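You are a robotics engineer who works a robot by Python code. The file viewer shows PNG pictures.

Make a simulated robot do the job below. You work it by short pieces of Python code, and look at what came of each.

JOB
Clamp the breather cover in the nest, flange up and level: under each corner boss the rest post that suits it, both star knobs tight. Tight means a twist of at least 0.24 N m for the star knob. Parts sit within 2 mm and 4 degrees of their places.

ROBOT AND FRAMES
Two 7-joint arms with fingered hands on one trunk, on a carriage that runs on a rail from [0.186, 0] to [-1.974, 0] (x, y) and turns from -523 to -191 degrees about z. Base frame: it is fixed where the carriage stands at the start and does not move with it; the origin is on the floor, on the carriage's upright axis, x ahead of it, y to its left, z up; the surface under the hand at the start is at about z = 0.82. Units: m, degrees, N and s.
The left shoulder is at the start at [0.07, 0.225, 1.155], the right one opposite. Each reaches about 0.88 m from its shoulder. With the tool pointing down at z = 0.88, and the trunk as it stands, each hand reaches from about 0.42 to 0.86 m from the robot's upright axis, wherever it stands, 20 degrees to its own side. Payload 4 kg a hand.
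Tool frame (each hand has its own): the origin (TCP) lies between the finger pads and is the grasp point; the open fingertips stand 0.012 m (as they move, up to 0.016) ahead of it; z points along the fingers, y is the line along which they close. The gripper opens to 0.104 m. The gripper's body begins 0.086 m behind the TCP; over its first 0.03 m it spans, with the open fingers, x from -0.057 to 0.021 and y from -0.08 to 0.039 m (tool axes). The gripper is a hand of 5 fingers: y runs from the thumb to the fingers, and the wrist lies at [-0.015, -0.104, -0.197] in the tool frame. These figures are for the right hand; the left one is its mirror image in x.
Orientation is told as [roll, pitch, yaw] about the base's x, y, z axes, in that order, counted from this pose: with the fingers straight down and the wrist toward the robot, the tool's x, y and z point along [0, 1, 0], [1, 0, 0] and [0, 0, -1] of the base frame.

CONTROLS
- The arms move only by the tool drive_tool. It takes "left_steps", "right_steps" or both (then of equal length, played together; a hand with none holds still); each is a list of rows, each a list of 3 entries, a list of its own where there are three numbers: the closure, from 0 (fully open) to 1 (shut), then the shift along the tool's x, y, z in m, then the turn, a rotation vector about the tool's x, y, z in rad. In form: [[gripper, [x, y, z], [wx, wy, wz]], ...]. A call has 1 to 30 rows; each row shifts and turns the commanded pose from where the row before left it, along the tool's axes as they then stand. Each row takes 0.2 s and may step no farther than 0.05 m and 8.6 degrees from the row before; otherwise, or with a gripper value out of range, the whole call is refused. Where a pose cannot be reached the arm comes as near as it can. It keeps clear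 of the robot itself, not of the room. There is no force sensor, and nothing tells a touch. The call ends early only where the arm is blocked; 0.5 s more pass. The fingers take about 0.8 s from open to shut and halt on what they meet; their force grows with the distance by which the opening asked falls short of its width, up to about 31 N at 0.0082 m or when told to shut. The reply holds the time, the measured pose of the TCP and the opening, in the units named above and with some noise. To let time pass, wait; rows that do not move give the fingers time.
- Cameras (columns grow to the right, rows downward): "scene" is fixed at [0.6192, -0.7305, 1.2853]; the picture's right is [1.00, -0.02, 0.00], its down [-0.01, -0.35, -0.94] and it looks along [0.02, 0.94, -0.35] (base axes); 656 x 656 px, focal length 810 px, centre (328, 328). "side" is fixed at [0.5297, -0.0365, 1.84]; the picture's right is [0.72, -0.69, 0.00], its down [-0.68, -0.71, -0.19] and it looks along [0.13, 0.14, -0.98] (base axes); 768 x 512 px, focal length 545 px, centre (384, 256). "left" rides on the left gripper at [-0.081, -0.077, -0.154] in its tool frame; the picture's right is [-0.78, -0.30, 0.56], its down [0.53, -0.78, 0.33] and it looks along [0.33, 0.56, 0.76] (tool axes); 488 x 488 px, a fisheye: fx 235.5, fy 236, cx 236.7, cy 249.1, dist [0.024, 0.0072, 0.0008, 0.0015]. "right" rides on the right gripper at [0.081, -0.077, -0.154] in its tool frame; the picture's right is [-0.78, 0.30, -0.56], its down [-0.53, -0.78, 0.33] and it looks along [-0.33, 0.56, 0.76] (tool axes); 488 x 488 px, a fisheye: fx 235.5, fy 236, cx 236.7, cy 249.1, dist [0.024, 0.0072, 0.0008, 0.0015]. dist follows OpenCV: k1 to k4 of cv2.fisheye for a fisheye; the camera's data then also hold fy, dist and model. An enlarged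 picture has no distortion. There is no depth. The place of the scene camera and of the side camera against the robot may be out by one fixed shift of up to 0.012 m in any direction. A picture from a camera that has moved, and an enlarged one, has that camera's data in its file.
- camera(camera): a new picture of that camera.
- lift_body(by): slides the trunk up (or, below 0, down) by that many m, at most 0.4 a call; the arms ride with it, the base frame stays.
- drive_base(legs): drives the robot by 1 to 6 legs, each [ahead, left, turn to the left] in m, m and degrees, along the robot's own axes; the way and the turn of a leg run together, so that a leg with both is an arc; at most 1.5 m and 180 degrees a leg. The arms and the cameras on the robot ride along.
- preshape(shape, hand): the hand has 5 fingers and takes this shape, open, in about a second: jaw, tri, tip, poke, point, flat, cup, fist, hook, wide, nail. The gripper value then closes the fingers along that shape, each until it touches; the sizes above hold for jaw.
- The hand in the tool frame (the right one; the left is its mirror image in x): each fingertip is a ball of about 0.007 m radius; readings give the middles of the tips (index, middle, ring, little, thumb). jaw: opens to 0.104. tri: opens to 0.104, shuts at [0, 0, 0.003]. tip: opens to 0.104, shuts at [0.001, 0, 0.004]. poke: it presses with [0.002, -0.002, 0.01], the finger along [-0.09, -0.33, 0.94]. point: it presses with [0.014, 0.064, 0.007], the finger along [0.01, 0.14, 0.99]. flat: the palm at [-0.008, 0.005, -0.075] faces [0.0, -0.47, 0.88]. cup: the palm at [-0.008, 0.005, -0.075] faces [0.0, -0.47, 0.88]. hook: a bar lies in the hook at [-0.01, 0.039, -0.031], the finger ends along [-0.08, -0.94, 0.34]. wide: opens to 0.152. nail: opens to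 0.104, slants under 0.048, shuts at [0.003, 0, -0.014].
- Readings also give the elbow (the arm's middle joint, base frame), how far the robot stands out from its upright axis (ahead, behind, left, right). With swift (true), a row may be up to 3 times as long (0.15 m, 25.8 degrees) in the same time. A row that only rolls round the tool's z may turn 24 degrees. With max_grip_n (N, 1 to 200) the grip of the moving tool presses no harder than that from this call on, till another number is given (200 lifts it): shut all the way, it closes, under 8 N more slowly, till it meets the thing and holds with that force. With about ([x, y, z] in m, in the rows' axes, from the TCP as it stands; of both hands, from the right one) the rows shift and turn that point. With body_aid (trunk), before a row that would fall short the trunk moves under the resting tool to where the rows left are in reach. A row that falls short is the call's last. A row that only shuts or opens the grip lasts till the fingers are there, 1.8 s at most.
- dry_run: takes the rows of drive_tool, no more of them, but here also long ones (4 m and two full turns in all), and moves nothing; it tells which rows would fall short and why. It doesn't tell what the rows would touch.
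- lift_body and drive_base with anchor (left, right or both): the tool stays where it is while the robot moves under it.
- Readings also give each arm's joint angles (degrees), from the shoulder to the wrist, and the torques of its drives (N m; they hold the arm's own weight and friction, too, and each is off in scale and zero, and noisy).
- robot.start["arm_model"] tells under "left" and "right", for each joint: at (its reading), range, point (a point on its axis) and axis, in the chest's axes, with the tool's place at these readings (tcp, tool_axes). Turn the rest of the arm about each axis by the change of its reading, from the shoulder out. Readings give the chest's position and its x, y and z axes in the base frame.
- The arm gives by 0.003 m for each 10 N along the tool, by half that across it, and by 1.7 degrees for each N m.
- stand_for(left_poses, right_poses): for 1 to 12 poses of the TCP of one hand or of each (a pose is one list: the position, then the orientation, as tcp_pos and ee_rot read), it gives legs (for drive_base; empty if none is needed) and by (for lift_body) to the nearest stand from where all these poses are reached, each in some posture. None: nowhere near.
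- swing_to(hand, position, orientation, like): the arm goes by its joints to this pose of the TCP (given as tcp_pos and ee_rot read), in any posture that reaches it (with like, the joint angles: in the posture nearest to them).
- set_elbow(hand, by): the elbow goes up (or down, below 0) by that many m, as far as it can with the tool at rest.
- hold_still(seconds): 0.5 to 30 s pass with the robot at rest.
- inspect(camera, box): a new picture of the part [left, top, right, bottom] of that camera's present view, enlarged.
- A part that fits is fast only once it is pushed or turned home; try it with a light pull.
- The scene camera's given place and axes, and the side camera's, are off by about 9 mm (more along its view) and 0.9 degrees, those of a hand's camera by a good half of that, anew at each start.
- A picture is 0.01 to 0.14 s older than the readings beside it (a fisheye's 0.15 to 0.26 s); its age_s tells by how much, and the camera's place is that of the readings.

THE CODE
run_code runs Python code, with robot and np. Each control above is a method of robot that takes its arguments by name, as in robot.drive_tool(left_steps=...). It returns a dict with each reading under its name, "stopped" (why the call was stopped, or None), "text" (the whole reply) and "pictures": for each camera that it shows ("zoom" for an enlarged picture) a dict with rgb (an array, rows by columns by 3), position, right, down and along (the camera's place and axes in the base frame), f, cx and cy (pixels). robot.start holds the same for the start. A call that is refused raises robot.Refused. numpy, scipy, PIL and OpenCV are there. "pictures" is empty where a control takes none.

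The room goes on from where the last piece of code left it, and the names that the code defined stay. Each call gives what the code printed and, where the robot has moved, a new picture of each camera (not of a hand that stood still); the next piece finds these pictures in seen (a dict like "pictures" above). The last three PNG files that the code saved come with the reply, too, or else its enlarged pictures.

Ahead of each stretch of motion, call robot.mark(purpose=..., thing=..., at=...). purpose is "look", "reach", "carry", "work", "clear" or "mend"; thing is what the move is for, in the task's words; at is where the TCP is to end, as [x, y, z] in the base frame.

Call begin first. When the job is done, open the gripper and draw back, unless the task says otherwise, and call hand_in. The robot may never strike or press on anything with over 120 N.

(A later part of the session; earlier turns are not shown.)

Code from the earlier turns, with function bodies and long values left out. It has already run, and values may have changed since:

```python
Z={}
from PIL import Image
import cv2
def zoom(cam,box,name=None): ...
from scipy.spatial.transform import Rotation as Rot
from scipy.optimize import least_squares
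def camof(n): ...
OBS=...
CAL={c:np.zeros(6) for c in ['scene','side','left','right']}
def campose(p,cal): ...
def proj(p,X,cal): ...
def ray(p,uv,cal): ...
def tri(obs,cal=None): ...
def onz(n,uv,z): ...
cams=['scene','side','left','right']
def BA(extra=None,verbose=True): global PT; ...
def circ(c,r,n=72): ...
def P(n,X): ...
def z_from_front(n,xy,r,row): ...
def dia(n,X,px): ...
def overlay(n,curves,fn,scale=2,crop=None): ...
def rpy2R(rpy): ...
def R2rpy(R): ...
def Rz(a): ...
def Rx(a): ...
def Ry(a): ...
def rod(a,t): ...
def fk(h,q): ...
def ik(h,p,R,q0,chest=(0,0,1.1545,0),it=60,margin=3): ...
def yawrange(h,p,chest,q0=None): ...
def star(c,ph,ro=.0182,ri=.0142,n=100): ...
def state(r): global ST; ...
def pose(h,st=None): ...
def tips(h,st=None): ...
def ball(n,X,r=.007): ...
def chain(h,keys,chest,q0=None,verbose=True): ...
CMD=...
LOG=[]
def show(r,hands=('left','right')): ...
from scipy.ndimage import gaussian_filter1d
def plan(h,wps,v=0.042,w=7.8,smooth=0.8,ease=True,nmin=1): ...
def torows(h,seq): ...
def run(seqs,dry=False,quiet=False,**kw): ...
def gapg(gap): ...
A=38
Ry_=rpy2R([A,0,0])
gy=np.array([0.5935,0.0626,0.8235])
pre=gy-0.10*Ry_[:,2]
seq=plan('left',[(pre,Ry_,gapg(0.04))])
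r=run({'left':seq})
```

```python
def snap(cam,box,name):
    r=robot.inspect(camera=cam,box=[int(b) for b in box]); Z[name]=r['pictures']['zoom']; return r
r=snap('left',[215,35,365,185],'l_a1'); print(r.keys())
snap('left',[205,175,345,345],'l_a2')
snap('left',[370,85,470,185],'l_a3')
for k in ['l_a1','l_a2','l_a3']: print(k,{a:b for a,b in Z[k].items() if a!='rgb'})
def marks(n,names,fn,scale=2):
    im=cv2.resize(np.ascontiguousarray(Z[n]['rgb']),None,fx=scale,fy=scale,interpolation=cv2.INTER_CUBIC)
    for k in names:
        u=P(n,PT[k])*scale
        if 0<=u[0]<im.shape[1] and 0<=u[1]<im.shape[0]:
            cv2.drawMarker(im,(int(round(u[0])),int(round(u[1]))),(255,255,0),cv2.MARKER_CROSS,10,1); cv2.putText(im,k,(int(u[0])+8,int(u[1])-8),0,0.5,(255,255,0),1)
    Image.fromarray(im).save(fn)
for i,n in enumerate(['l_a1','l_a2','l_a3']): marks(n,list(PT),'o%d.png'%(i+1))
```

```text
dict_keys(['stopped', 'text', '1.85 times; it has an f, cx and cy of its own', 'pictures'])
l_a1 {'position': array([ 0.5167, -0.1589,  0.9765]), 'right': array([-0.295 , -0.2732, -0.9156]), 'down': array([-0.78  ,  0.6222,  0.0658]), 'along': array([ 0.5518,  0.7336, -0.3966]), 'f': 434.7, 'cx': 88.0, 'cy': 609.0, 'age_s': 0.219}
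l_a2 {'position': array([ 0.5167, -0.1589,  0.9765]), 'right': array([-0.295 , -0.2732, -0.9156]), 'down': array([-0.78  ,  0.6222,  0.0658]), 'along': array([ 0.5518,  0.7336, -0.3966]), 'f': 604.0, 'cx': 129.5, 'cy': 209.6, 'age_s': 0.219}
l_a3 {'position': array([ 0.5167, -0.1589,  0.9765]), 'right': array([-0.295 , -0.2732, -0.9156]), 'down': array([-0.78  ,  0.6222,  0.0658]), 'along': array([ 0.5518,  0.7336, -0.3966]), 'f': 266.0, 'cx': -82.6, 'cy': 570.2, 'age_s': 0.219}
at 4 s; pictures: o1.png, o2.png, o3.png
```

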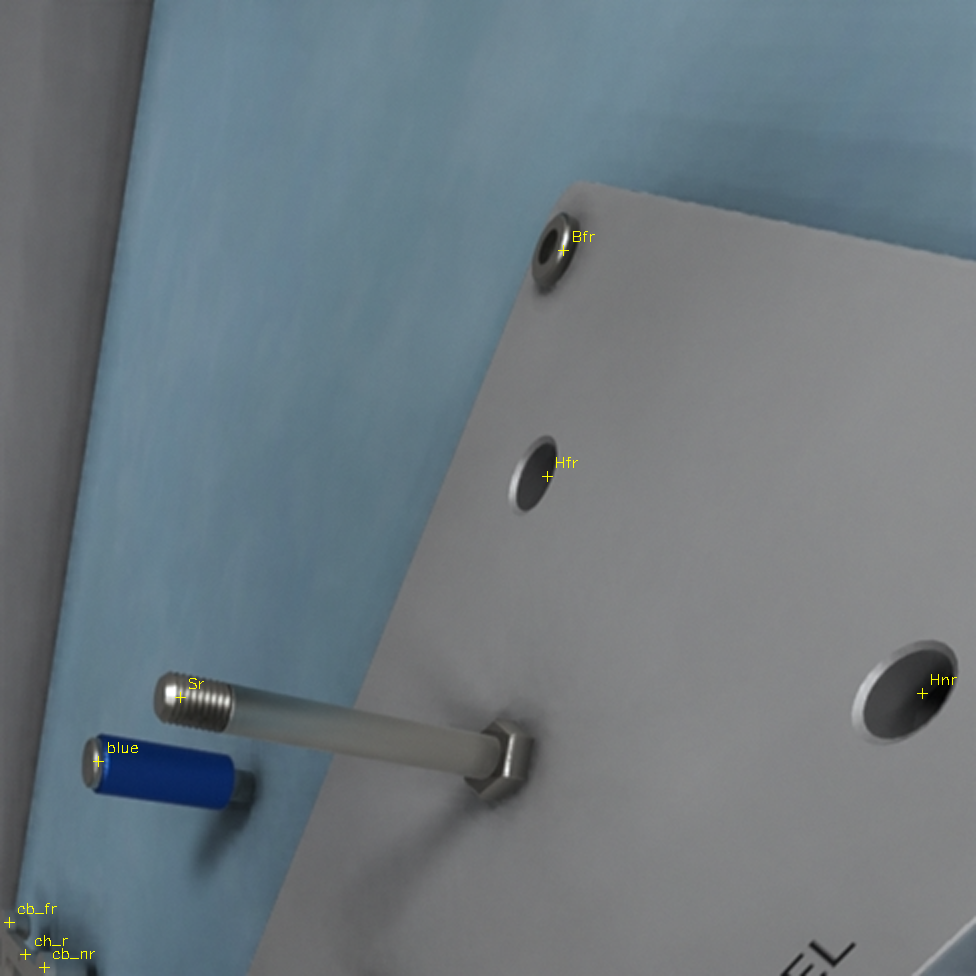

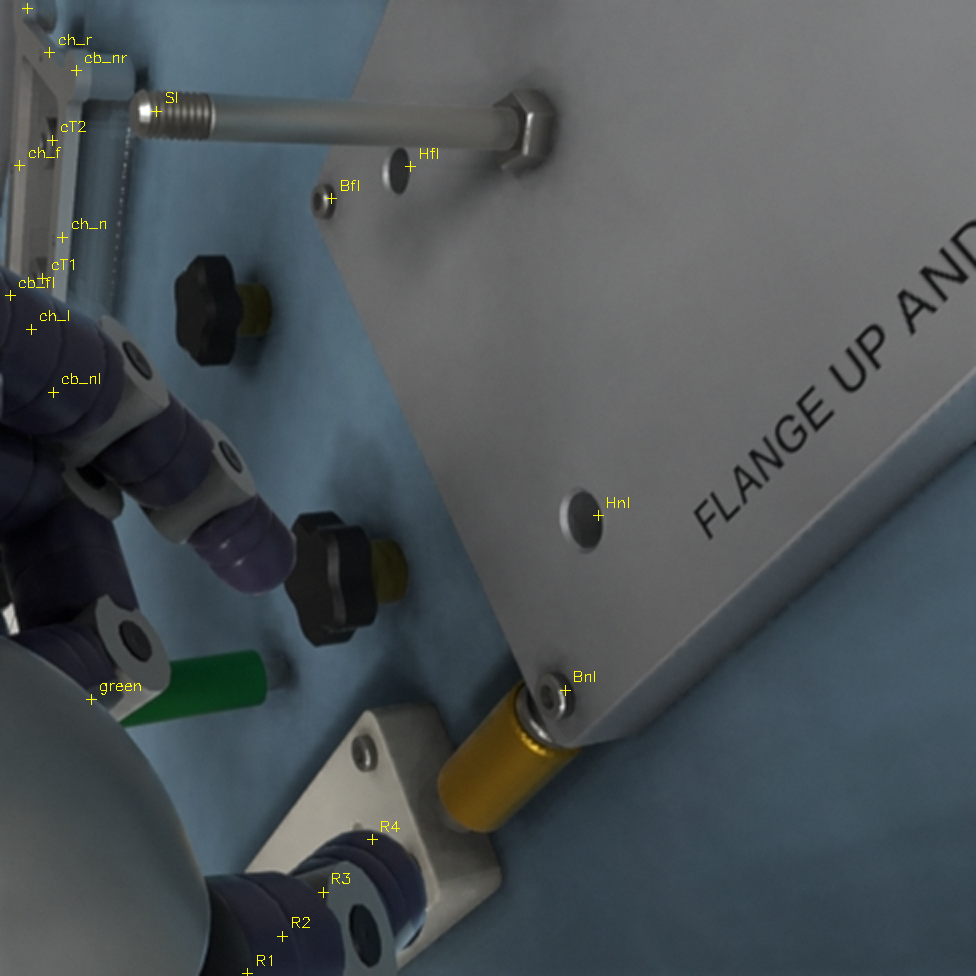

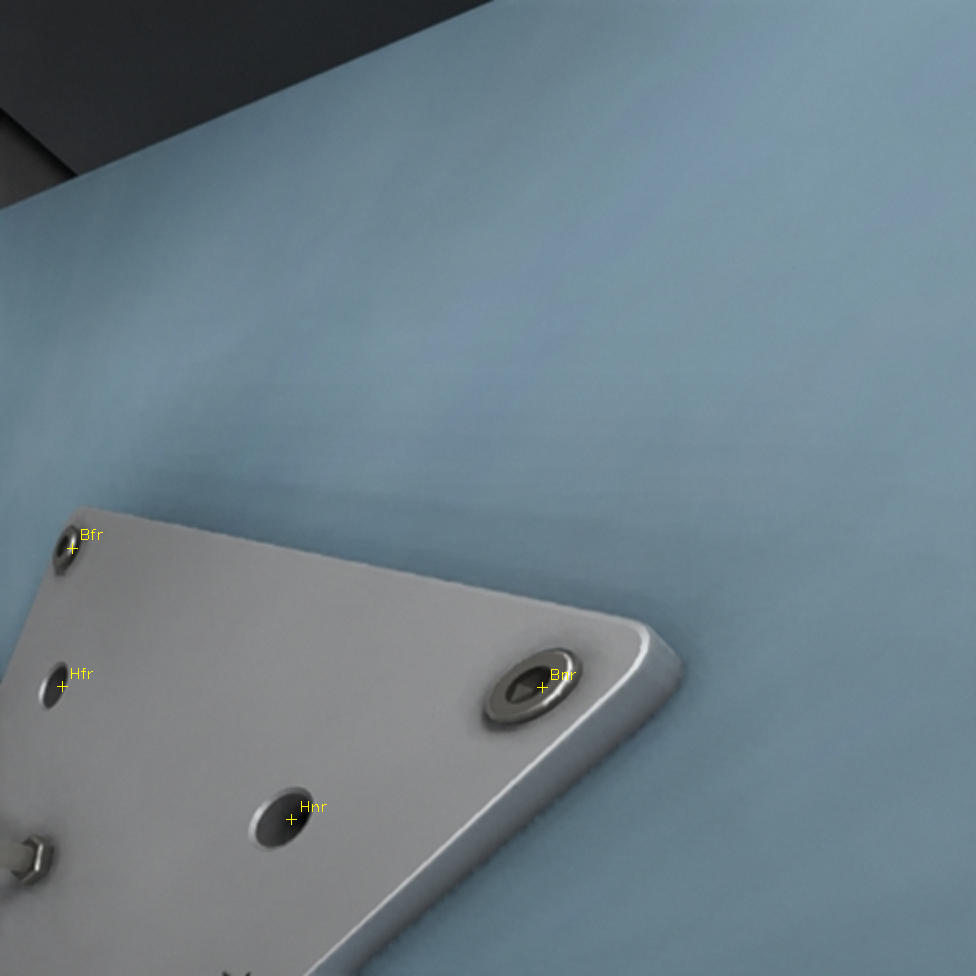

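```python
def add(n,d,s=2):
    for k,uv in d.items(): OBS.setdefault(k,{})[n]=(uv[0]/s,uv[1]/s)
add('l_a1',{'Bfr':(547,247),'Hfr':(533,474),'Hnr':(904,692),'Sr':(163,696),'blue':(91,762)})
add('l_a2',{'Sl':(138,112),'Hfl':(396,171),'Bfl':(319,201),'Hnl':(581,519),'Bnl':(549,695)})
add('l_a3',{'Bnr':(528,686),'Hnr':(281,818)})
snap('scene',[215,340,335,460],'sc_h1'); snap('side',[365,300,475,395],'side_h1')
Image.fromarray(Z['side_h']['rgb']).crop((0,80,300,280)).resize((900,600),Image.BICUBIC).save('o3.png')
Image.fromarray(Z['sc_h1']['rgb']).save('o1.png');Image.fromarray(Z['side_h1']['rgb']).save('o2.png')
```

```text
at 4 s; pictures: o3.png, o1.png, o2.png
```

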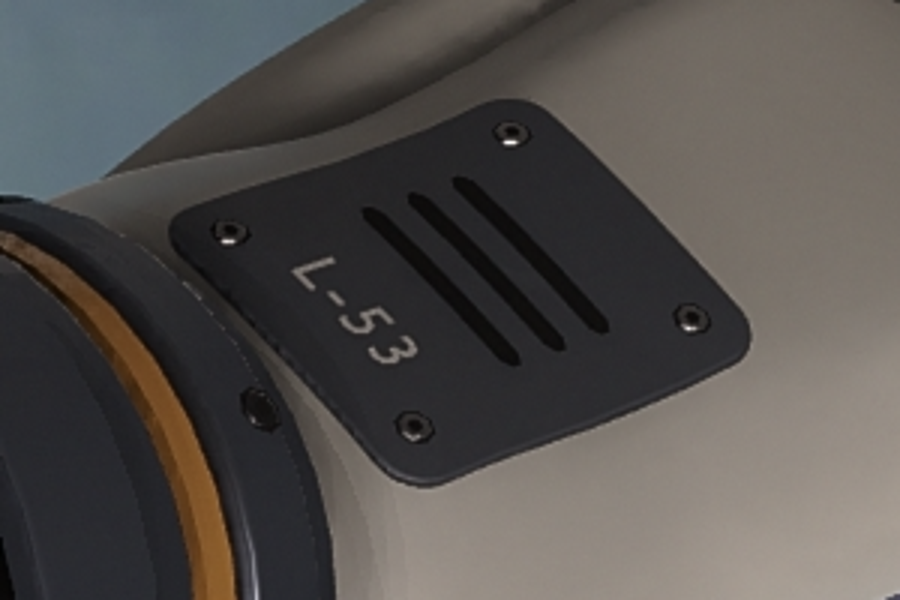

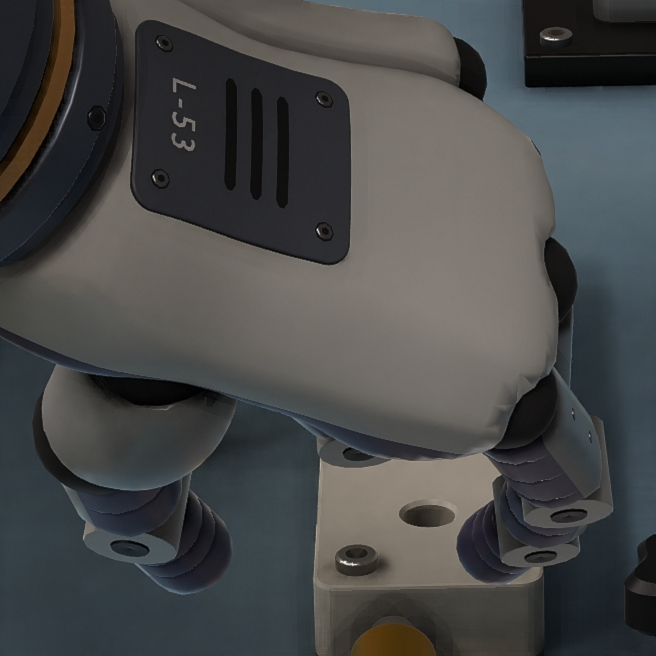

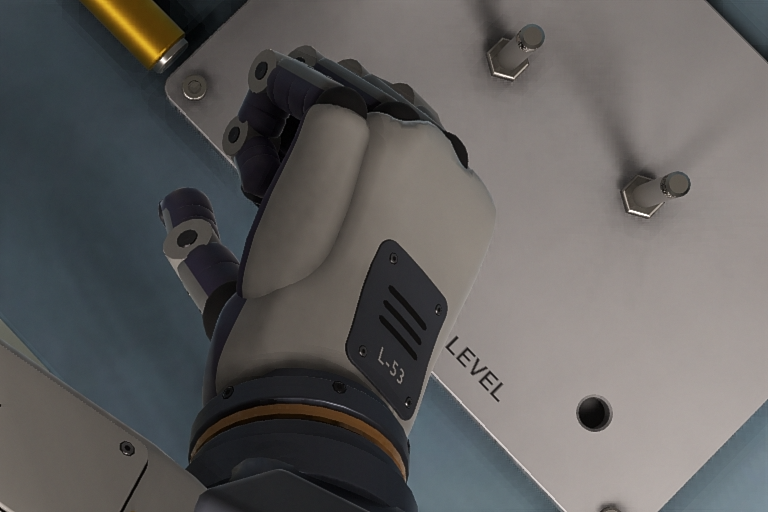

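```python
# pose id -> (hand,p,R); image -> pose id (hand cameras); TOBS: (hand,feature)->{(image,poseid):uv}
POSE={'L0':('left',np.array([0.5783,0.2509,1.1435]),rpy2R([0,0,0])),'R0':('right',np.array([0.6072,-0.1487,1.1834]),rpy2R([0,0.03,0])),'L1':('left',)+pose('left')}
IMP={n:'L0' for n in ['l_cov','l_nest','l_rack','l_0','l_h']}; IMP.update({n:'R0' for n in ['r_cov','r_nest','r_rack','r_0']}); IMP.update({n:'L1' for n in ['l_a1','l_a2','l_a3']})
TOBS={}
def addt(h,im,pid,d,s=1):
    for k,uv in d.items(): TOBS.setdefault((h,k),{})[(im,pid)]=(uv[0]/s,uv[1]/s)
addt('left','side_h','L0',dict(a=(76.3,157.7),b=(138,222),c=(170.3,124.3),d=(230.7,186)))
addt('left','sc_h1','L1',dict(a=(163,43),b=(160.5,178),c=(324,99),d=(325,231)))
addt('left','side_h1','L1',dict(a=(362,351),b=(408,403),c=(393,258),d=(438,309)))
for k in ['cb_nl','cb_fl','cb_nr','cb_fr']: OBS.pop(k,None)
TP={}
def BA(verbose=True):
    global PT,TP,PE
    names=list(OBS); tn=list(TOBS); pids=list(POSE)
    def tinit(k):
        A=np.zeros((3,3));b=np.zeros(3)
        for (im,pid),uv in TOBS[k].items():
            c,d=ray(Z[im],uv,CAL[camof(im)]); _,p,R=POSE[pid]; c=R.T@(c-p); d=R.T@d; M=np.eye(3)-np.outer(d,d);A+=M;b+=M@c
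        return np.linalg.solve(A+1e-9*np.eye(3),b)
    x0=np.r_[np.concatenate([CAL[c] for c in cams]),np.concatenate([tri(OBS[n]) for n in names]),np.concatenate([tinit(k) for k in tn]),np.zeros(6*len(pids))]
    o1=24;o2=o1+3*len(names);o3=o2+3*len(tn)
    byim={}
    for i,n in enumerate(names):
        for im,uv in OBS[n].items(): byim.setdefault(im,[]).append((0,i,None,uv))
    for i,k in enumerate(tn):
        for (im,pid),uv in TOBS[k].items(): byim.setdefault(im,[]).append((1,i,pid,uv))
    def res(x,ret=False):
        cal={c:x[6*i:6*i+6] for i,c in enumerate(cams)}
        Pw=x[o1:o2].reshape(-1,3);T=x[o2:o3].reshape(-1,3);E=dict(zip(pids,x[o3:].reshape(-1,6)))
        ER={k:Rot.from_rotvec(e[3:]).as_matrix() for k,e in E.items()}
        r=[];errs={}
        for im,L in byim.items():
            X=np.array([Pw[i] if t==0 else POSE[pid][1]+E[pid][:3]+ER[pid]@POSE[pid][2]@T[i] for t,i,pid,uv in L])
            if im in IMP:
                pid=IMP[im]; p=POSE[pid][1]; X=(X-p-E[pid][:3])@ER[pid]+p
            e=proj(Z[im],X,cal[camof(im)])-np.array([l[3] for l in L]); errs[im]=np.linalg.norm(e,axis=1)
            r.append(e.ravel()/0.7)
        for c in cams:
            s=1 if c in('scene','side') else 0.55
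            r+= [cal[c][:3]/(np.array([.007,.007,.010])*s),cal[c][3:]/(np.radians(.55)*s)]
        for e in E.values(): r+=[e[:3]/0.0002,e[3:]/np.radians(0.05)]
        for grp in (['Hnl','Hfl','Hnr','Hfr'],['Bnl','Bfl','Bnr','Bfr'],['R1','R2','R3','R4'],['ch_l','ch_r','ch_f','ch_n'],['Sl','Sr']):
            zs=np.array([Pw[names.index(g)][2] for g in grp]); r.append((zs-zs.mean())/0.0001)
        return errs if ret else np.concatenate(r)
    s=least_squares(res,x0,loss='soft_l1',x_scale=1e-3)
    for i,c in enumerate(cams): CAL[c]=s.x[6*i:6*i+6]
    PT=dict(zip(names,s.x[o1:o2].reshape(-1,3))); TP=dict(zip(tn,s.x[o2:o3].reshape(-1,3))); PE=dict(zip(pids,s.x[o3:].reshape(-1,6)))
    cov=np.linalg.inv(s.jac.T@s.jac); sd=np.sqrt(np.diag(cov))
    if verbose:
        print('cost',s.cost,len(s.fun))
        for i,c in enumerate(cams): print(c,CAL[c][:3]*1000,np.degrees(CAL[c][3:]),'sd',sd[6*i:6*i+3]*1000)
        for i,n in enumerate(names): print(n,PT[n],np.round(sd[o1+3*i:o1+3*i+3]*1000,1))
        print({k:np.round(v.max(),1) for k,v in res(s.x,True).items()}); print(TP); print({k:(np.round(e[:3]*1000,2),np.round(np.degrees(e[3:]),2)) for k,e in PE.items()})
BA()
```

```text
cost 33.58250380086422 318
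scene [-6.1483  1.1179  8.1147] [0.1439 0.8228 0.6504] sd [3.2787 1.7039 5.2457]
side [ 0.7927  1.4821 -0.0474] [ 0.3045 -0.1744  0.0482] sd [2.8796 2.6794 4.8964]
left [ 1.2151 -2.2384  4.7313] [ 0.1158 -0.296  -0.2722] sd [1.482  2.726  3.1138]
right [2.4139 1.9741 0.5329] [ 0.7087 -0.0684 -0.0245] sd [3.1725 2.666  2.6966]
Hnl [0.6125 0.001  0.833 ] [3.2 1.9 1.1]
Hfl [0.7093 0.0011 0.833 ] [3.2 2.  1.1]
Hnr [ 0.6127 -0.142   0.833 ] [3.2 2.5 1.1]
Hfr [ 0.7093 -0.1418  0.833 ] [3.2 2.5 1.2]
Sl [ 0.6754 -0.0379  0.9111] [3.2 2.1 1.3]
Sr [ 0.6754 -0.1023  0.9111] [3.2 2.3 1.3]
Bnl [0.5917 0.0294 0.8355] [3.2 1.8 1.1]
Bfl [0.7305 0.0296 0.8355] [3.3 1.9 1.1]
Bnr [ 0.5918 -0.17    0.8355] [3.2 2.6 1.1]
Bfr [ 0.7313 -0.1697  0.8355] [3.2 2.6 1.1]
R1 [0.6003 0.2515 0.8351] [3.4 1.1 1.1]
R2 [0.6004 0.2115 0.8351] [3.3 1.2 1.1]
R3 [0.6004 0.1712 0.8351] [3.3 1.3 1.1]
R4 [0.6004 0.1308 0.8351] [3.3 1.5 1.1]
red [0.5435 0.1966 0.8619] [3.3 1.3 1.2]
green [0.6715 0.1769 0.8859] [3.3 1.4 1.2]
blue [ 0.807  -0.032   0.8776] [3.3 2.1 1.3]
cT1 [0.903  0.2326 0.8485] [3.5 1.3 1.2]
cT2 [0.9255 0.1721 0.8484] [3.5 1.5 1.2]
ch_l [0.9049 0.2687 0.8485] [3.6 1.2 1.2]
ch_r [0.9501 0.1457 0.8485] [3.5 1.6 1.2]
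ch_f [0.9677 0.2221 0.8485] [3.6 1.3 1.2]
ch_n [0.8874 0.1923 0.8485] [3.5 1.4 1.2]
{'side_nest': np.float64(1.3), 'scene_all': np.float64(0.7), 'r_nest': np.float64(0.9), 'l_nest': np.float64(1.2), 'l_rack': np.float64(0.9), 'r_rack': np.float64(0.8), 'side_y': np.float64(0.9), 'l_a2': np.float64(1.1), 'sc_studs': np.float64(0.6), 'side_posts': np.float64(1.1), 'l_a1': np.float64(0.9), 'l_a3': np.float64(0.4), 'sc_green': np.float64(0.6), 'sc_red': np.float64(0.7), 'sc_blue': np.float64(0.3), 'side_cover': np.float64(0.8), 'sc_cov1': np.float64(0.6), 'l_cov': np.float64(0.8), 'r_cov': np.float64(1.2), 'sc_cov2': np.float64(0.6), 'side_h': np.float64(0.5), 'sc_h1': np.float64(0.3), 'side_h1': np.float64(0.4)}
{('left', 'a'): array([ 0.0204, -0.0298, -0.1355]), ('left', 'b'): array([-0.0041, -0.0297, -0.1357]), ('left', 'c'): array([ 0.0204, -0.0049, -0.1167]), ('left', 'd'): array([-0.0039, -0.0048, -0.1169])}
{'L0': (array([-0.04, -0.01,  0.01]), array([-0.  ,  0.02,  0.01])), 'R0': (array([-0.  , -0.01,  0.  ]), array([ 0.  , -0.  ,  0.01])), 'L1': (array([ 0.04,  0.01, -0.01]), array([ 0.  , -0.02, -0.02]))}
at 4 s; pictures: none, as the robot has not moved
```

```python
T=tips('left')
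for n,fn in [('sc_h1','o1.png'),('l_a2','o2.png'),('side_h1','o3.png')]:
    overlay(n,[(ball(n,t),(255,255,0)) for t in T[[0,4]]],fn,scale=2)
print(P('sc_h1',T[[0,4]]), dia('sc_h1',T[0],1))
```

```text
[[518.592  520.2833]
 [222.6268 527.2213]] 0.00018343171943176109
at 4 s; pictures: o1.png, o2.png, o3.png
```

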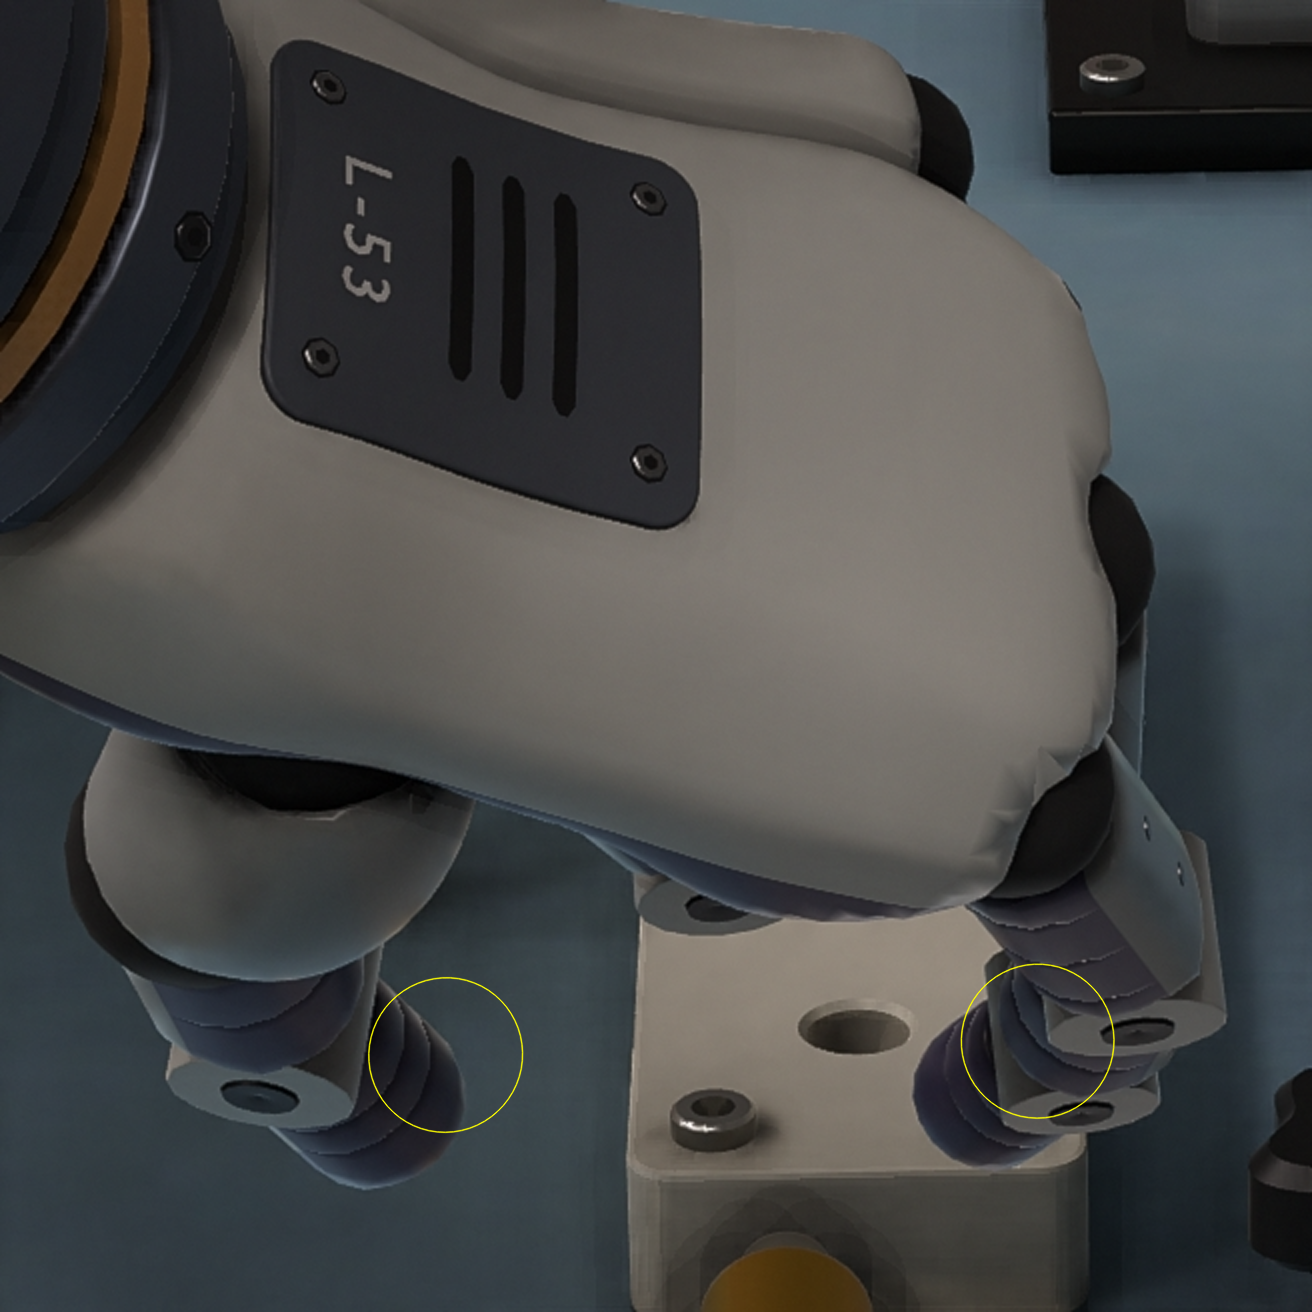

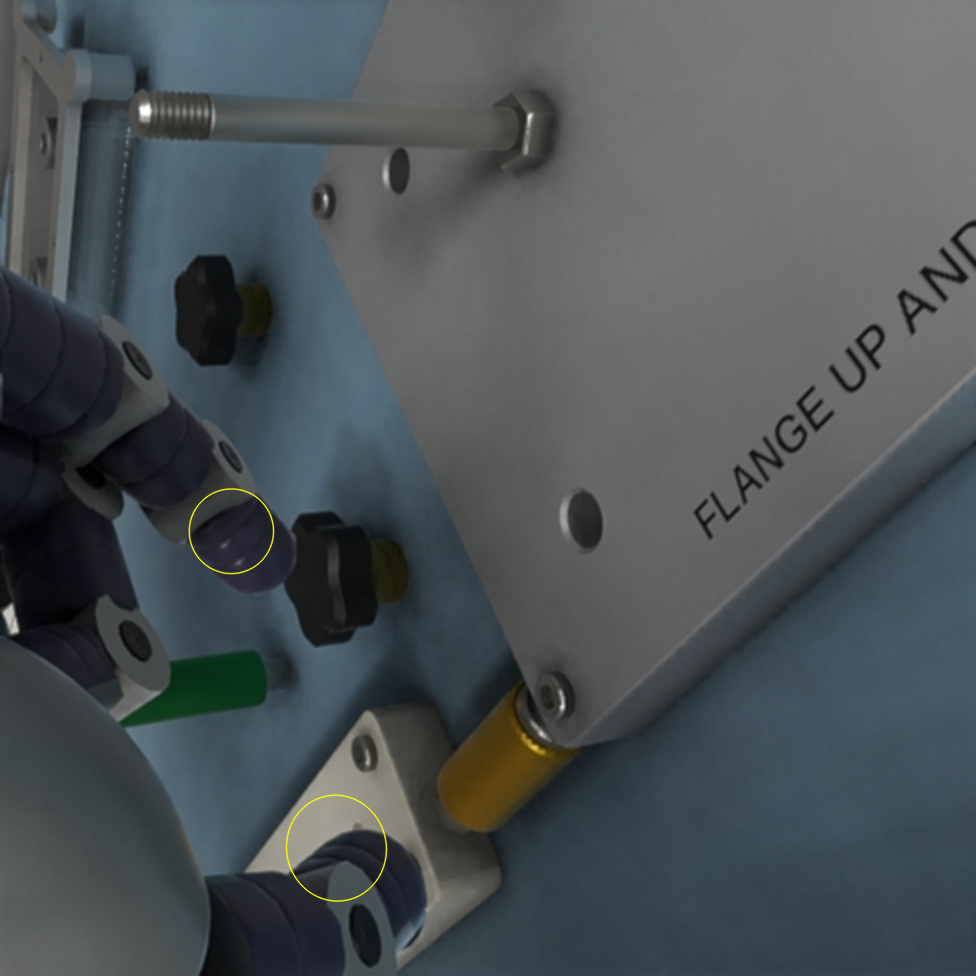

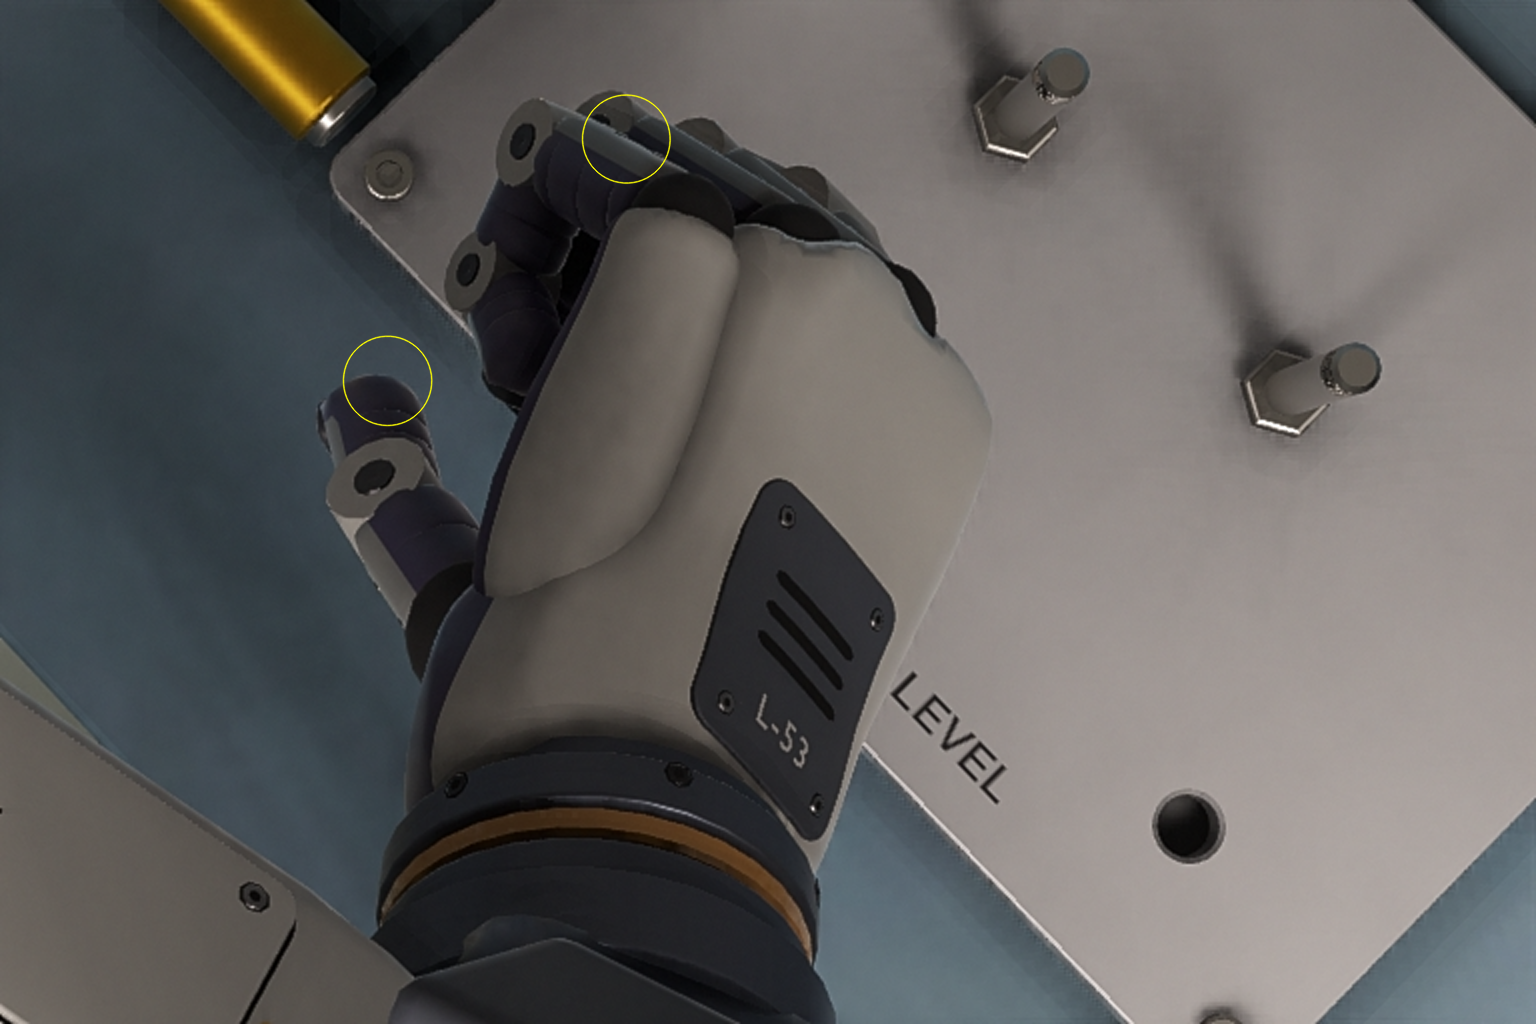

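```python
import inspect as _i
TPRI={}
def addtip(h,name,prior,obs,s=2):
    TPRI[(h,name)]=np.array(prior)
    for (im,pid),uv in obs.items(): TOBS.setdefault((h,name),{})[(im,pid)]=(uv[0]/s,uv[1]/s)
addtip('left','i1',[-0.0003,0.0274,0.0039],{('sc_h1','L1'):(992,1088),('l_a2','L1'):(253,552)})
addtip('left','t1',[-0.0007,-0.0287,0.0029],{('sc_h1','L1'):(380,1102),('l_a2','L1'):(372,885),('side_h1','L1'):(374,422)})
def BA(verbose=True):
    global PT,TP,PE
    names=list(OBS); tn=list(TOBS); pids=list(POSE)
    def tinit(k):
        if k in TPRI: return TPRI[k]
        A=np.zeros((3,3));b=np.zeros(3)
        for (im,pid),uv in TOBS[k].items():
            c,d=ray(Z[im],uv,CAL[camof(im)]); _,p,R=POSE[pid]; c=R.T@(c-p); d=R.T@d; M=np.eye(3)-np.outer(d,d);A+=M;b+=M@c
        return np.linalg.solve(A+1e-9*np.eye(3),b)
    x0=np.r_[np.concatenate([CAL[c] for c in cams]),np.concatenate([tri(OBS[n]) for n in names]),np.concatenate([tinit(k) for k in tn]),np.zeros(6*len(pids))]
    o1=24;o2=o1+3*len(names);o3=o2+3*len(tn)
    byim={}
    for i,n in enumerate(names):
        for im,uv in OBS[n].items(): byim.setdefault(im,[]).append((0,i,None,uv,0.7))
    for i,k in enumerate(tn):
        for (im,pid),uv in TOBS[k].items(): byim.setdefault(im,[]).append((1,i,pid,uv,3.0 if k in TPRI else 0.7))
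    def res(x,ret=False):
        cal={c:x[6*i:6*i+6] for i,c in enumerate(cams)}
        Pw=x[o1:o2].reshape(-1,3);T=x[o2:o3].reshape(-1,3);E=dict(zip(pids,x[o3:].reshape(-1,6)))
        ER={k:Rot.from_rotvec(e[3:]).as_matrix() for k,e in E.items()}
        r=[];errs={}
        for im,L in byim.items():
            X=np.array([Pw[i] if t==0 else POSE[pid][1]+E[pid][:3]+ER[pid]@POSE[pid][2]@T[i] for t,i,pid,uv,sg in L])
            if im in IMP:
                pid=IMP[im]; p=POSE[pid][1]; X=(X-p-E[pid][:3])@ER[pid]+p
            e=proj(Z[im],X,cal[camof(im)])-np.array([l[3] for l in L]); errs[im]=np.linalg.norm(e,axis=1)
            r.append((e/np.array([l[4] for l in L])[:,None]).ravel())
        for c in cams:
            s=1 if c in('scene','side') else 0.55
            r+= [cal[c][:3]/(np.array([.007,.007,.010])*s),cal[c][3:]/(np.radians(.55)*s)]
        for e in E.values(): r+=[e[:3]/0.0002,e[3:]/np.radians(0.05)]
        for i,k in enumerate(tn):
            if k in TPRI: r.append((T[i]-TPRI[k])/0.001)
        for grp in (['Hnl','Hfl','Hnr','Hfr'],['Bnl','Bfl','Bnr','Bfr'],['R1','R2','R3','R4'],['ch_l','ch_r','ch_f','ch_n'],['Sl','Sr']):
            zs=np.array([Pw[names.index(g)][2] for g in grp]); r.append((zs-zs.mean())/0.0001)
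        return errs if ret else np.concatenate(r)
    s=least_squares(res,x0,loss='soft_l1',x_scale=1e-3)
    for i,c in enumerate(cams): CAL[c]=s.x[6*i:6*i+6]
    PT=dict(zip(names,s.x[o1:o2].reshape(-1,3))); TP=dict(zip(tn,s.x[o2:o3].reshape(-1,3))); PE=dict(zip(pids,s.x[o3:].reshape(-1,6)))
    cov=np.linalg.inv(s.jac.T@s.jac); sd=np.sqrt(np.diag(cov))
    if verbose:
        print('cost',s.cost,len(s.fun))
        for i,c in enumerate(cams): print(c,CAL[c][:3]*1000,np.degrees(CAL[c][3:]),'sd',sd[6*i:6*i+3]*1000)
        for i,n in enumerate(names):
            if n[0] not in 'RB': print(n,PT[n],np.round(sd[o1+3*i:o1+3*i+3]*1000,1))
        print({k:float(np.round(v.max(),1)) for k,v in res(s.x,True).items()}); print(TP); print({k:(np.round(e[:3]*1000,2),np.round(np.degrees(e[3:]),2)) for k,e in PE.items()})
BA()
ZT=PT['Hnl'][2]-0.0166
s1=onz('side_y',(301,309),ZT+.009); s2=onz('side_y',(346,268),ZT+.009)
e1=onz('side_y',(393,403),ZT+.009); e2=onz('side_y',(438,361),ZT+.009)
print(ZT,(s1+s2)/2,(e1+e2)/2)
```

```text
cost 41.363884495264166 334
scene [-1.7407 -1.0261  9.315 ] [0.1112 0.8575 0.6581] sd [1.909  1.484  3.4369]
side [ 1.8472 -3.6794  0.2553] [ 0.2621 -0.0738  0.0675] sd [1.9936 1.836  3.0797]
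left [-2.0329 -4.8483  7.8621] [ 0.2223 -0.2378 -0.3168] sd [1.0185 1.2044 1.6083]
right [ 3.0244 -2.9132  1.7492] [ 0.6964 -0.0004 -0.0109] sd [2.1644 1.3956 1.6153]
Hnl [0.6175 0.0022 0.8344] [0.9 1.3 0.9]
Hfl [0.7142 0.0022 0.8344] [0.9 1.4 0.9]
Hnr [ 0.6176 -0.1407  0.8344] [0.9 1.7 0.9]
Hfr [ 0.7141 -0.1406  0.8345] [0.9 1.7 0.9]
Sl [ 0.6803 -0.0366  0.9125] [0.9 1.5 0.9]
Sr [ 0.6802 -0.101   0.9125] [0.9 1.6 1. ]
red [0.5486 0.1977 0.8632] [0.9 1.  0.9]
green [0.6765 0.1779 0.8872] [0.9 1.  0.9]
blue [ 0.8119 -0.0309  0.879 ] [1.  1.5 0.9]
cT1 [0.9079 0.2334 0.8498] [1.3 1.  1. ]
cT2 [0.9303 0.173  0.8497] [1.3 1.1 1. ]
ch_l [0.9098 0.2695 0.8499] [1.4 1.  0.9]
ch_r [0.9549 0.1466 0.8499] [1.4 1.2 0.9]
ch_f [0.9725 0.2229 0.8498] [1.5 1.1 1. ]
ch_n [0.8923 0.1932 0.8499] [1.3 1.1 0.9]
{'side_nest': 1.5, 'scene_all': 0.8, 'r_nest': 0.9, 'l_nest': 1.4, 'l_rack': 1.0, 'r_rack': 0.8, 'side_y': 0.9, 'l_a2': 3.7, 'sc_studs': 0.5, 'side_posts': 1.2, 'l_a1': 0.8, 'l_a3': 0.4, 'sc_green': 0.6, 'sc_red': 0.6, 'sc_blue': 0.2, 'side_cover': 0.8, 'sc_cov1': 0.6, 'l_cov': 0.9, 'r_cov': 1.2, 'sc_cov2': 0.6, 'side_h': 0.5, 'sc_h1': 5.7, 'side_h1': 1.5}
{('left', 'a'): array([ 0.0225, -0.0249, -0.1356]), ('left', 'b'): array([-0.002 , -0.0249, -0.1358]), ('left', 'c'): array([ 0.0224, -0.    , -0.1169]), ('left', 'd'): array([-0.0019,  0.0001, -0.117 ]), ('left', 'i1'): array([-0.0015,  0.027 ,  0.0047]), ('left', 't1'): array([-0.0026, -0.0289,  0.003 ])}
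{'L0': (array([-0.03, -0.07,  0.08]), array([-0.02,  0.02,  0.  ])), 'R0': (array([ 0.01, -0.  ,  0.  ]), array([ 0., -0.,  0.])), 'L1': (array([ 0.02,  0.07, -0.09]), array([ 0.02, -0.02, -0.01]))}
0.8178082429891455 [0.5986 0.0845 0.8268] [0.599  0.0461 0.8268]
at 4 s; pictures: none, as the robot has not moved
```

```python
p1,R1=POSE['L1'][1:]
HG={}
for nm,a,b in [('DIP',(1082,1111),(231,456)),('PIP',(1138,1030),(136,360)),('IP',(260,1097),(366,935))]:
    X=tri({'sc_h1':np.array(a)/2,'l_a2':np.array(b)/2}); HG[nm]=R1.T@(X-p1); print(nm,HG[nm])
print('plate corners',[onz('side_nest',uv,PT['Hnl'][2]) for uv in [(146,221),(331,42)]],'rack',[onz('side_posts',uv,PT['R4'][2]) for uv in [(305,362),(245,421)]])
pinch=np.array([-0.0018,-0.0009,0.004])
for A in (34,36,38):
  for yy in (0.062,0.064):
    Rr=rpy2R([A,0,0]); tcp=np.array([0.5988,yy,0.8272])-Rr@pinch
    X=tcp+Rr@HG['DIP']; 
    n=np.array([0,np.cos(np.radians(A)),np.sin(np.radians(A))])
    print(A,yy,tcp,'DIP face',X,'clear',(X-np.array([0,0.0395,0.8344]))@n)
```

```text
DIP [-0.01    0.035  -0.0087]
PIP [-0.0138  0.0395 -0.0346]
IP [-0.009  -0.0384 -0.0144]
plate corners [array([0.588 , 0.0389, 0.8344]), array([0.7439, 0.0393, 0.8344])] rack [array([0.6294, 0.1008, 0.8364]), array([0.5825, 0.0999, 0.8364])]
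34 0.062 [0.5997 0.0613 0.8315] DIP face [0.6347 0.0481 0.8331] clear 0.00638457244745721
34 0.064 [0.5997 0.0633 0.8315] DIP face [0.6347 0.0501 0.8331] clear 0.008042647592567299
36 0.062 [0.5997 0.0611 0.8315] DIP face [0.6347 0.0479 0.8326] clear 0.005728244526888664
36 0.064 [0.5997 0.0631 0.8315] DIP face [0.6347 0.0499 0.8326] clear 0.007346278515638561
38 0.062 [0.5997 0.061  0.8315] DIP face [0.6347 0.0477 0.8321] clear 0.005054895303764633
38 0.064 [0.5997 0.063  0.8315] DIP face [0.6347 0.0497 0.8321] clear 0.006630916810978072
at 4 s; pictures: none, as the robot has not moved
```

```python
A=38; Ry_=rpy2R([A,0,0]); gy=np.array([0.5988,0.062,0.8277])-Ry_@pinch
robot.mark(purpose='reach',thing='yellow rest post',at=[float(x) for x in gy])
g=gapg(0.036)
seq=plan('left',[(gy-0.05*Ry_[:,2]+[0,0,0.004],Ry_,g),(gy,Ry_,g)],v=0.025)
r=run({'left':seq})
snap('scene',[240,420,350,530],'sc_t'); snap('left',[205,240,315,350],'l_t'); snap('side',[330,260,440,340],'side_t')
```

```text
t 5.5 stopped None
left [0.599  0.0626 0.8319] [37.8, 0.1, 0.2] gap 0.0346 | err mm [-0.7  1.6 -0.1] deg [-0.2  0.1  0.2]
  q [75.4, 7.6, -98.2, 80.5, 31.4, -100.6, 63.1] tau [16.03, -0.85, 6.8, 1.36, -0.76, -0.55, 0.04] elbow [0.3958, 0.2519, 1.068]
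  tips [[0.0009, 0.0251, 0.0042], [0.0092, -0.004, -0.0474], [0.0247, -0.0076, -0.0544], [0.0361, -0.0078, -0.0612], [-0.0001, -0.0257, 0.0028]]
at 6 s; pictures: scene, left, side, 039_zoom.png, 040_zoom.png, 041_zoom.png
```

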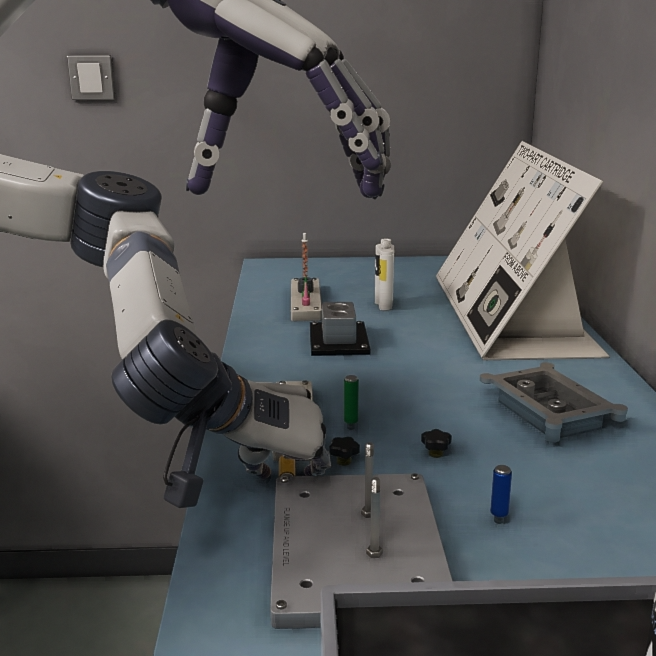

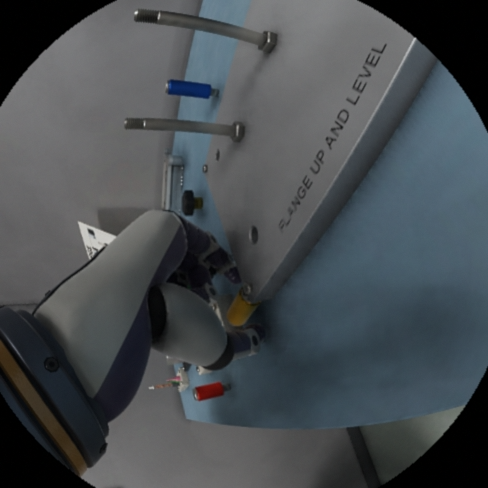

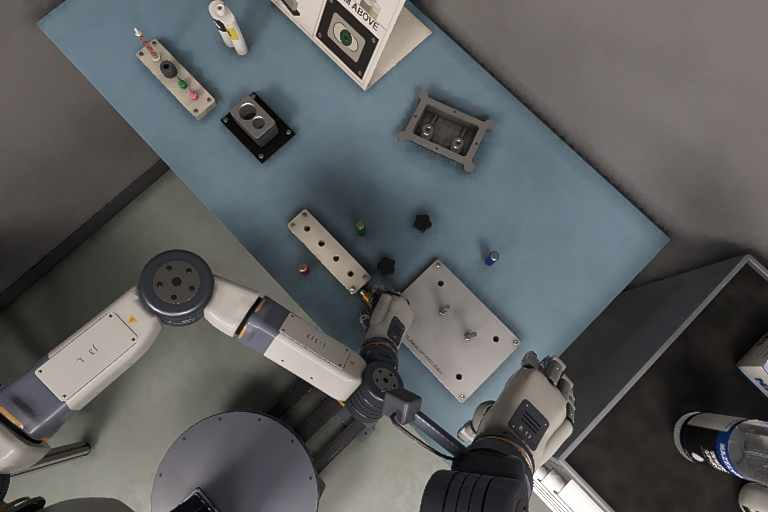

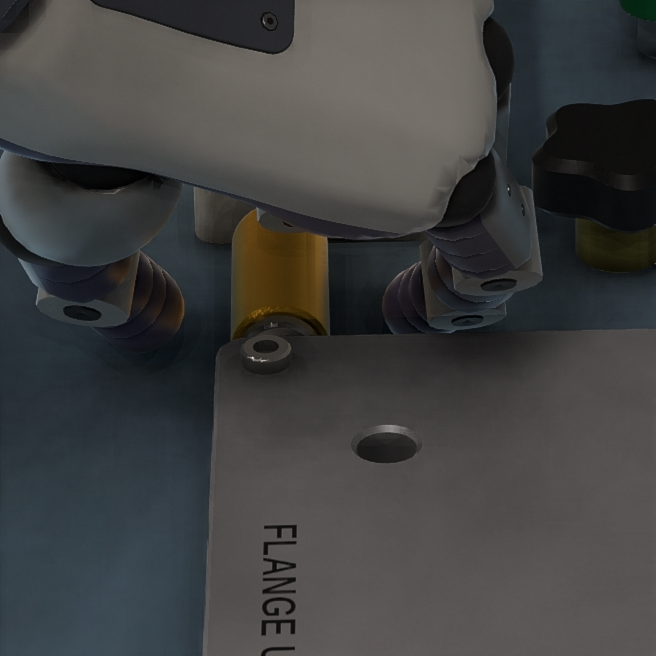

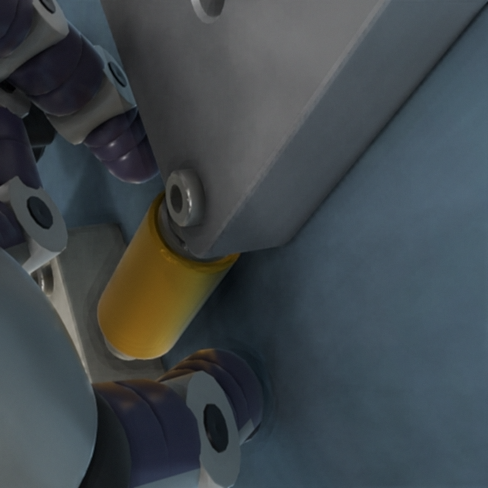

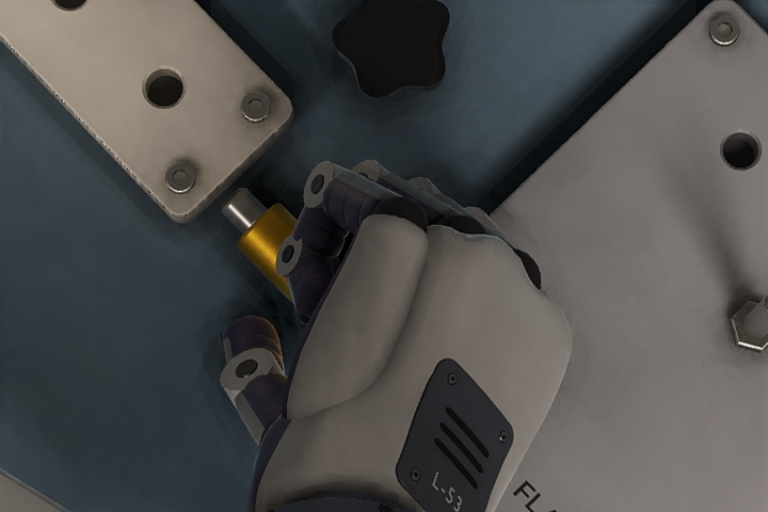

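```python
POSE['L2']=('left',)+pose('left')
Z['sc_h2']=Z['sc_t'];Z['side_h2']=Z['side_t']
addt('left','side_h2','L2',dict(a=(415,475),c=(452,379),d=(503,438))); addt('left','sc_h2','L2',dict(d=(269,21)))
def grip(h,g,n=None,rows=1):
    kw={} if n is None else dict(max_grip_n=n)
    return run({h:[(CMD[h][0],CMD[h][1],g)]*rows},**kw)
r=grip('left',1.0,18)
snap('scene',[240,420,350,530],'sc_t'); snap('left',[205,240,315,350],'l_t'); snap('side',[330,260,440,340],'side_t')
```

```text
t 7.1 stopped None
left [0.5992 0.0627 0.8319] [37.8, 0.1, 0.2] gap 0.0126 | err mm [-0.5  1.7 -0.1] deg [-0.2  0.1  0.2]
  q [75.4, 7.6, -98.2, 80.5, 31.4, -100.6, 63.1] tau [15.76, -1.52, 6.72, 1.32, -0.72, -0.42, 0.0] elbow [0.3967, 0.2505, 1.067]
  tips [[-0.0009, 0.0118, 0.0044], [0.0089, -0.0026, -0.0522], [0.0252, -0.007, -0.0601], [0.036, -0.0065, -0.0659], [-0.0003, -0.0143, 0.0029]]
at 7 s; pictures: scene, left, side, 044_zoom.png, 045_zoom.png, 046_zoom.png
```

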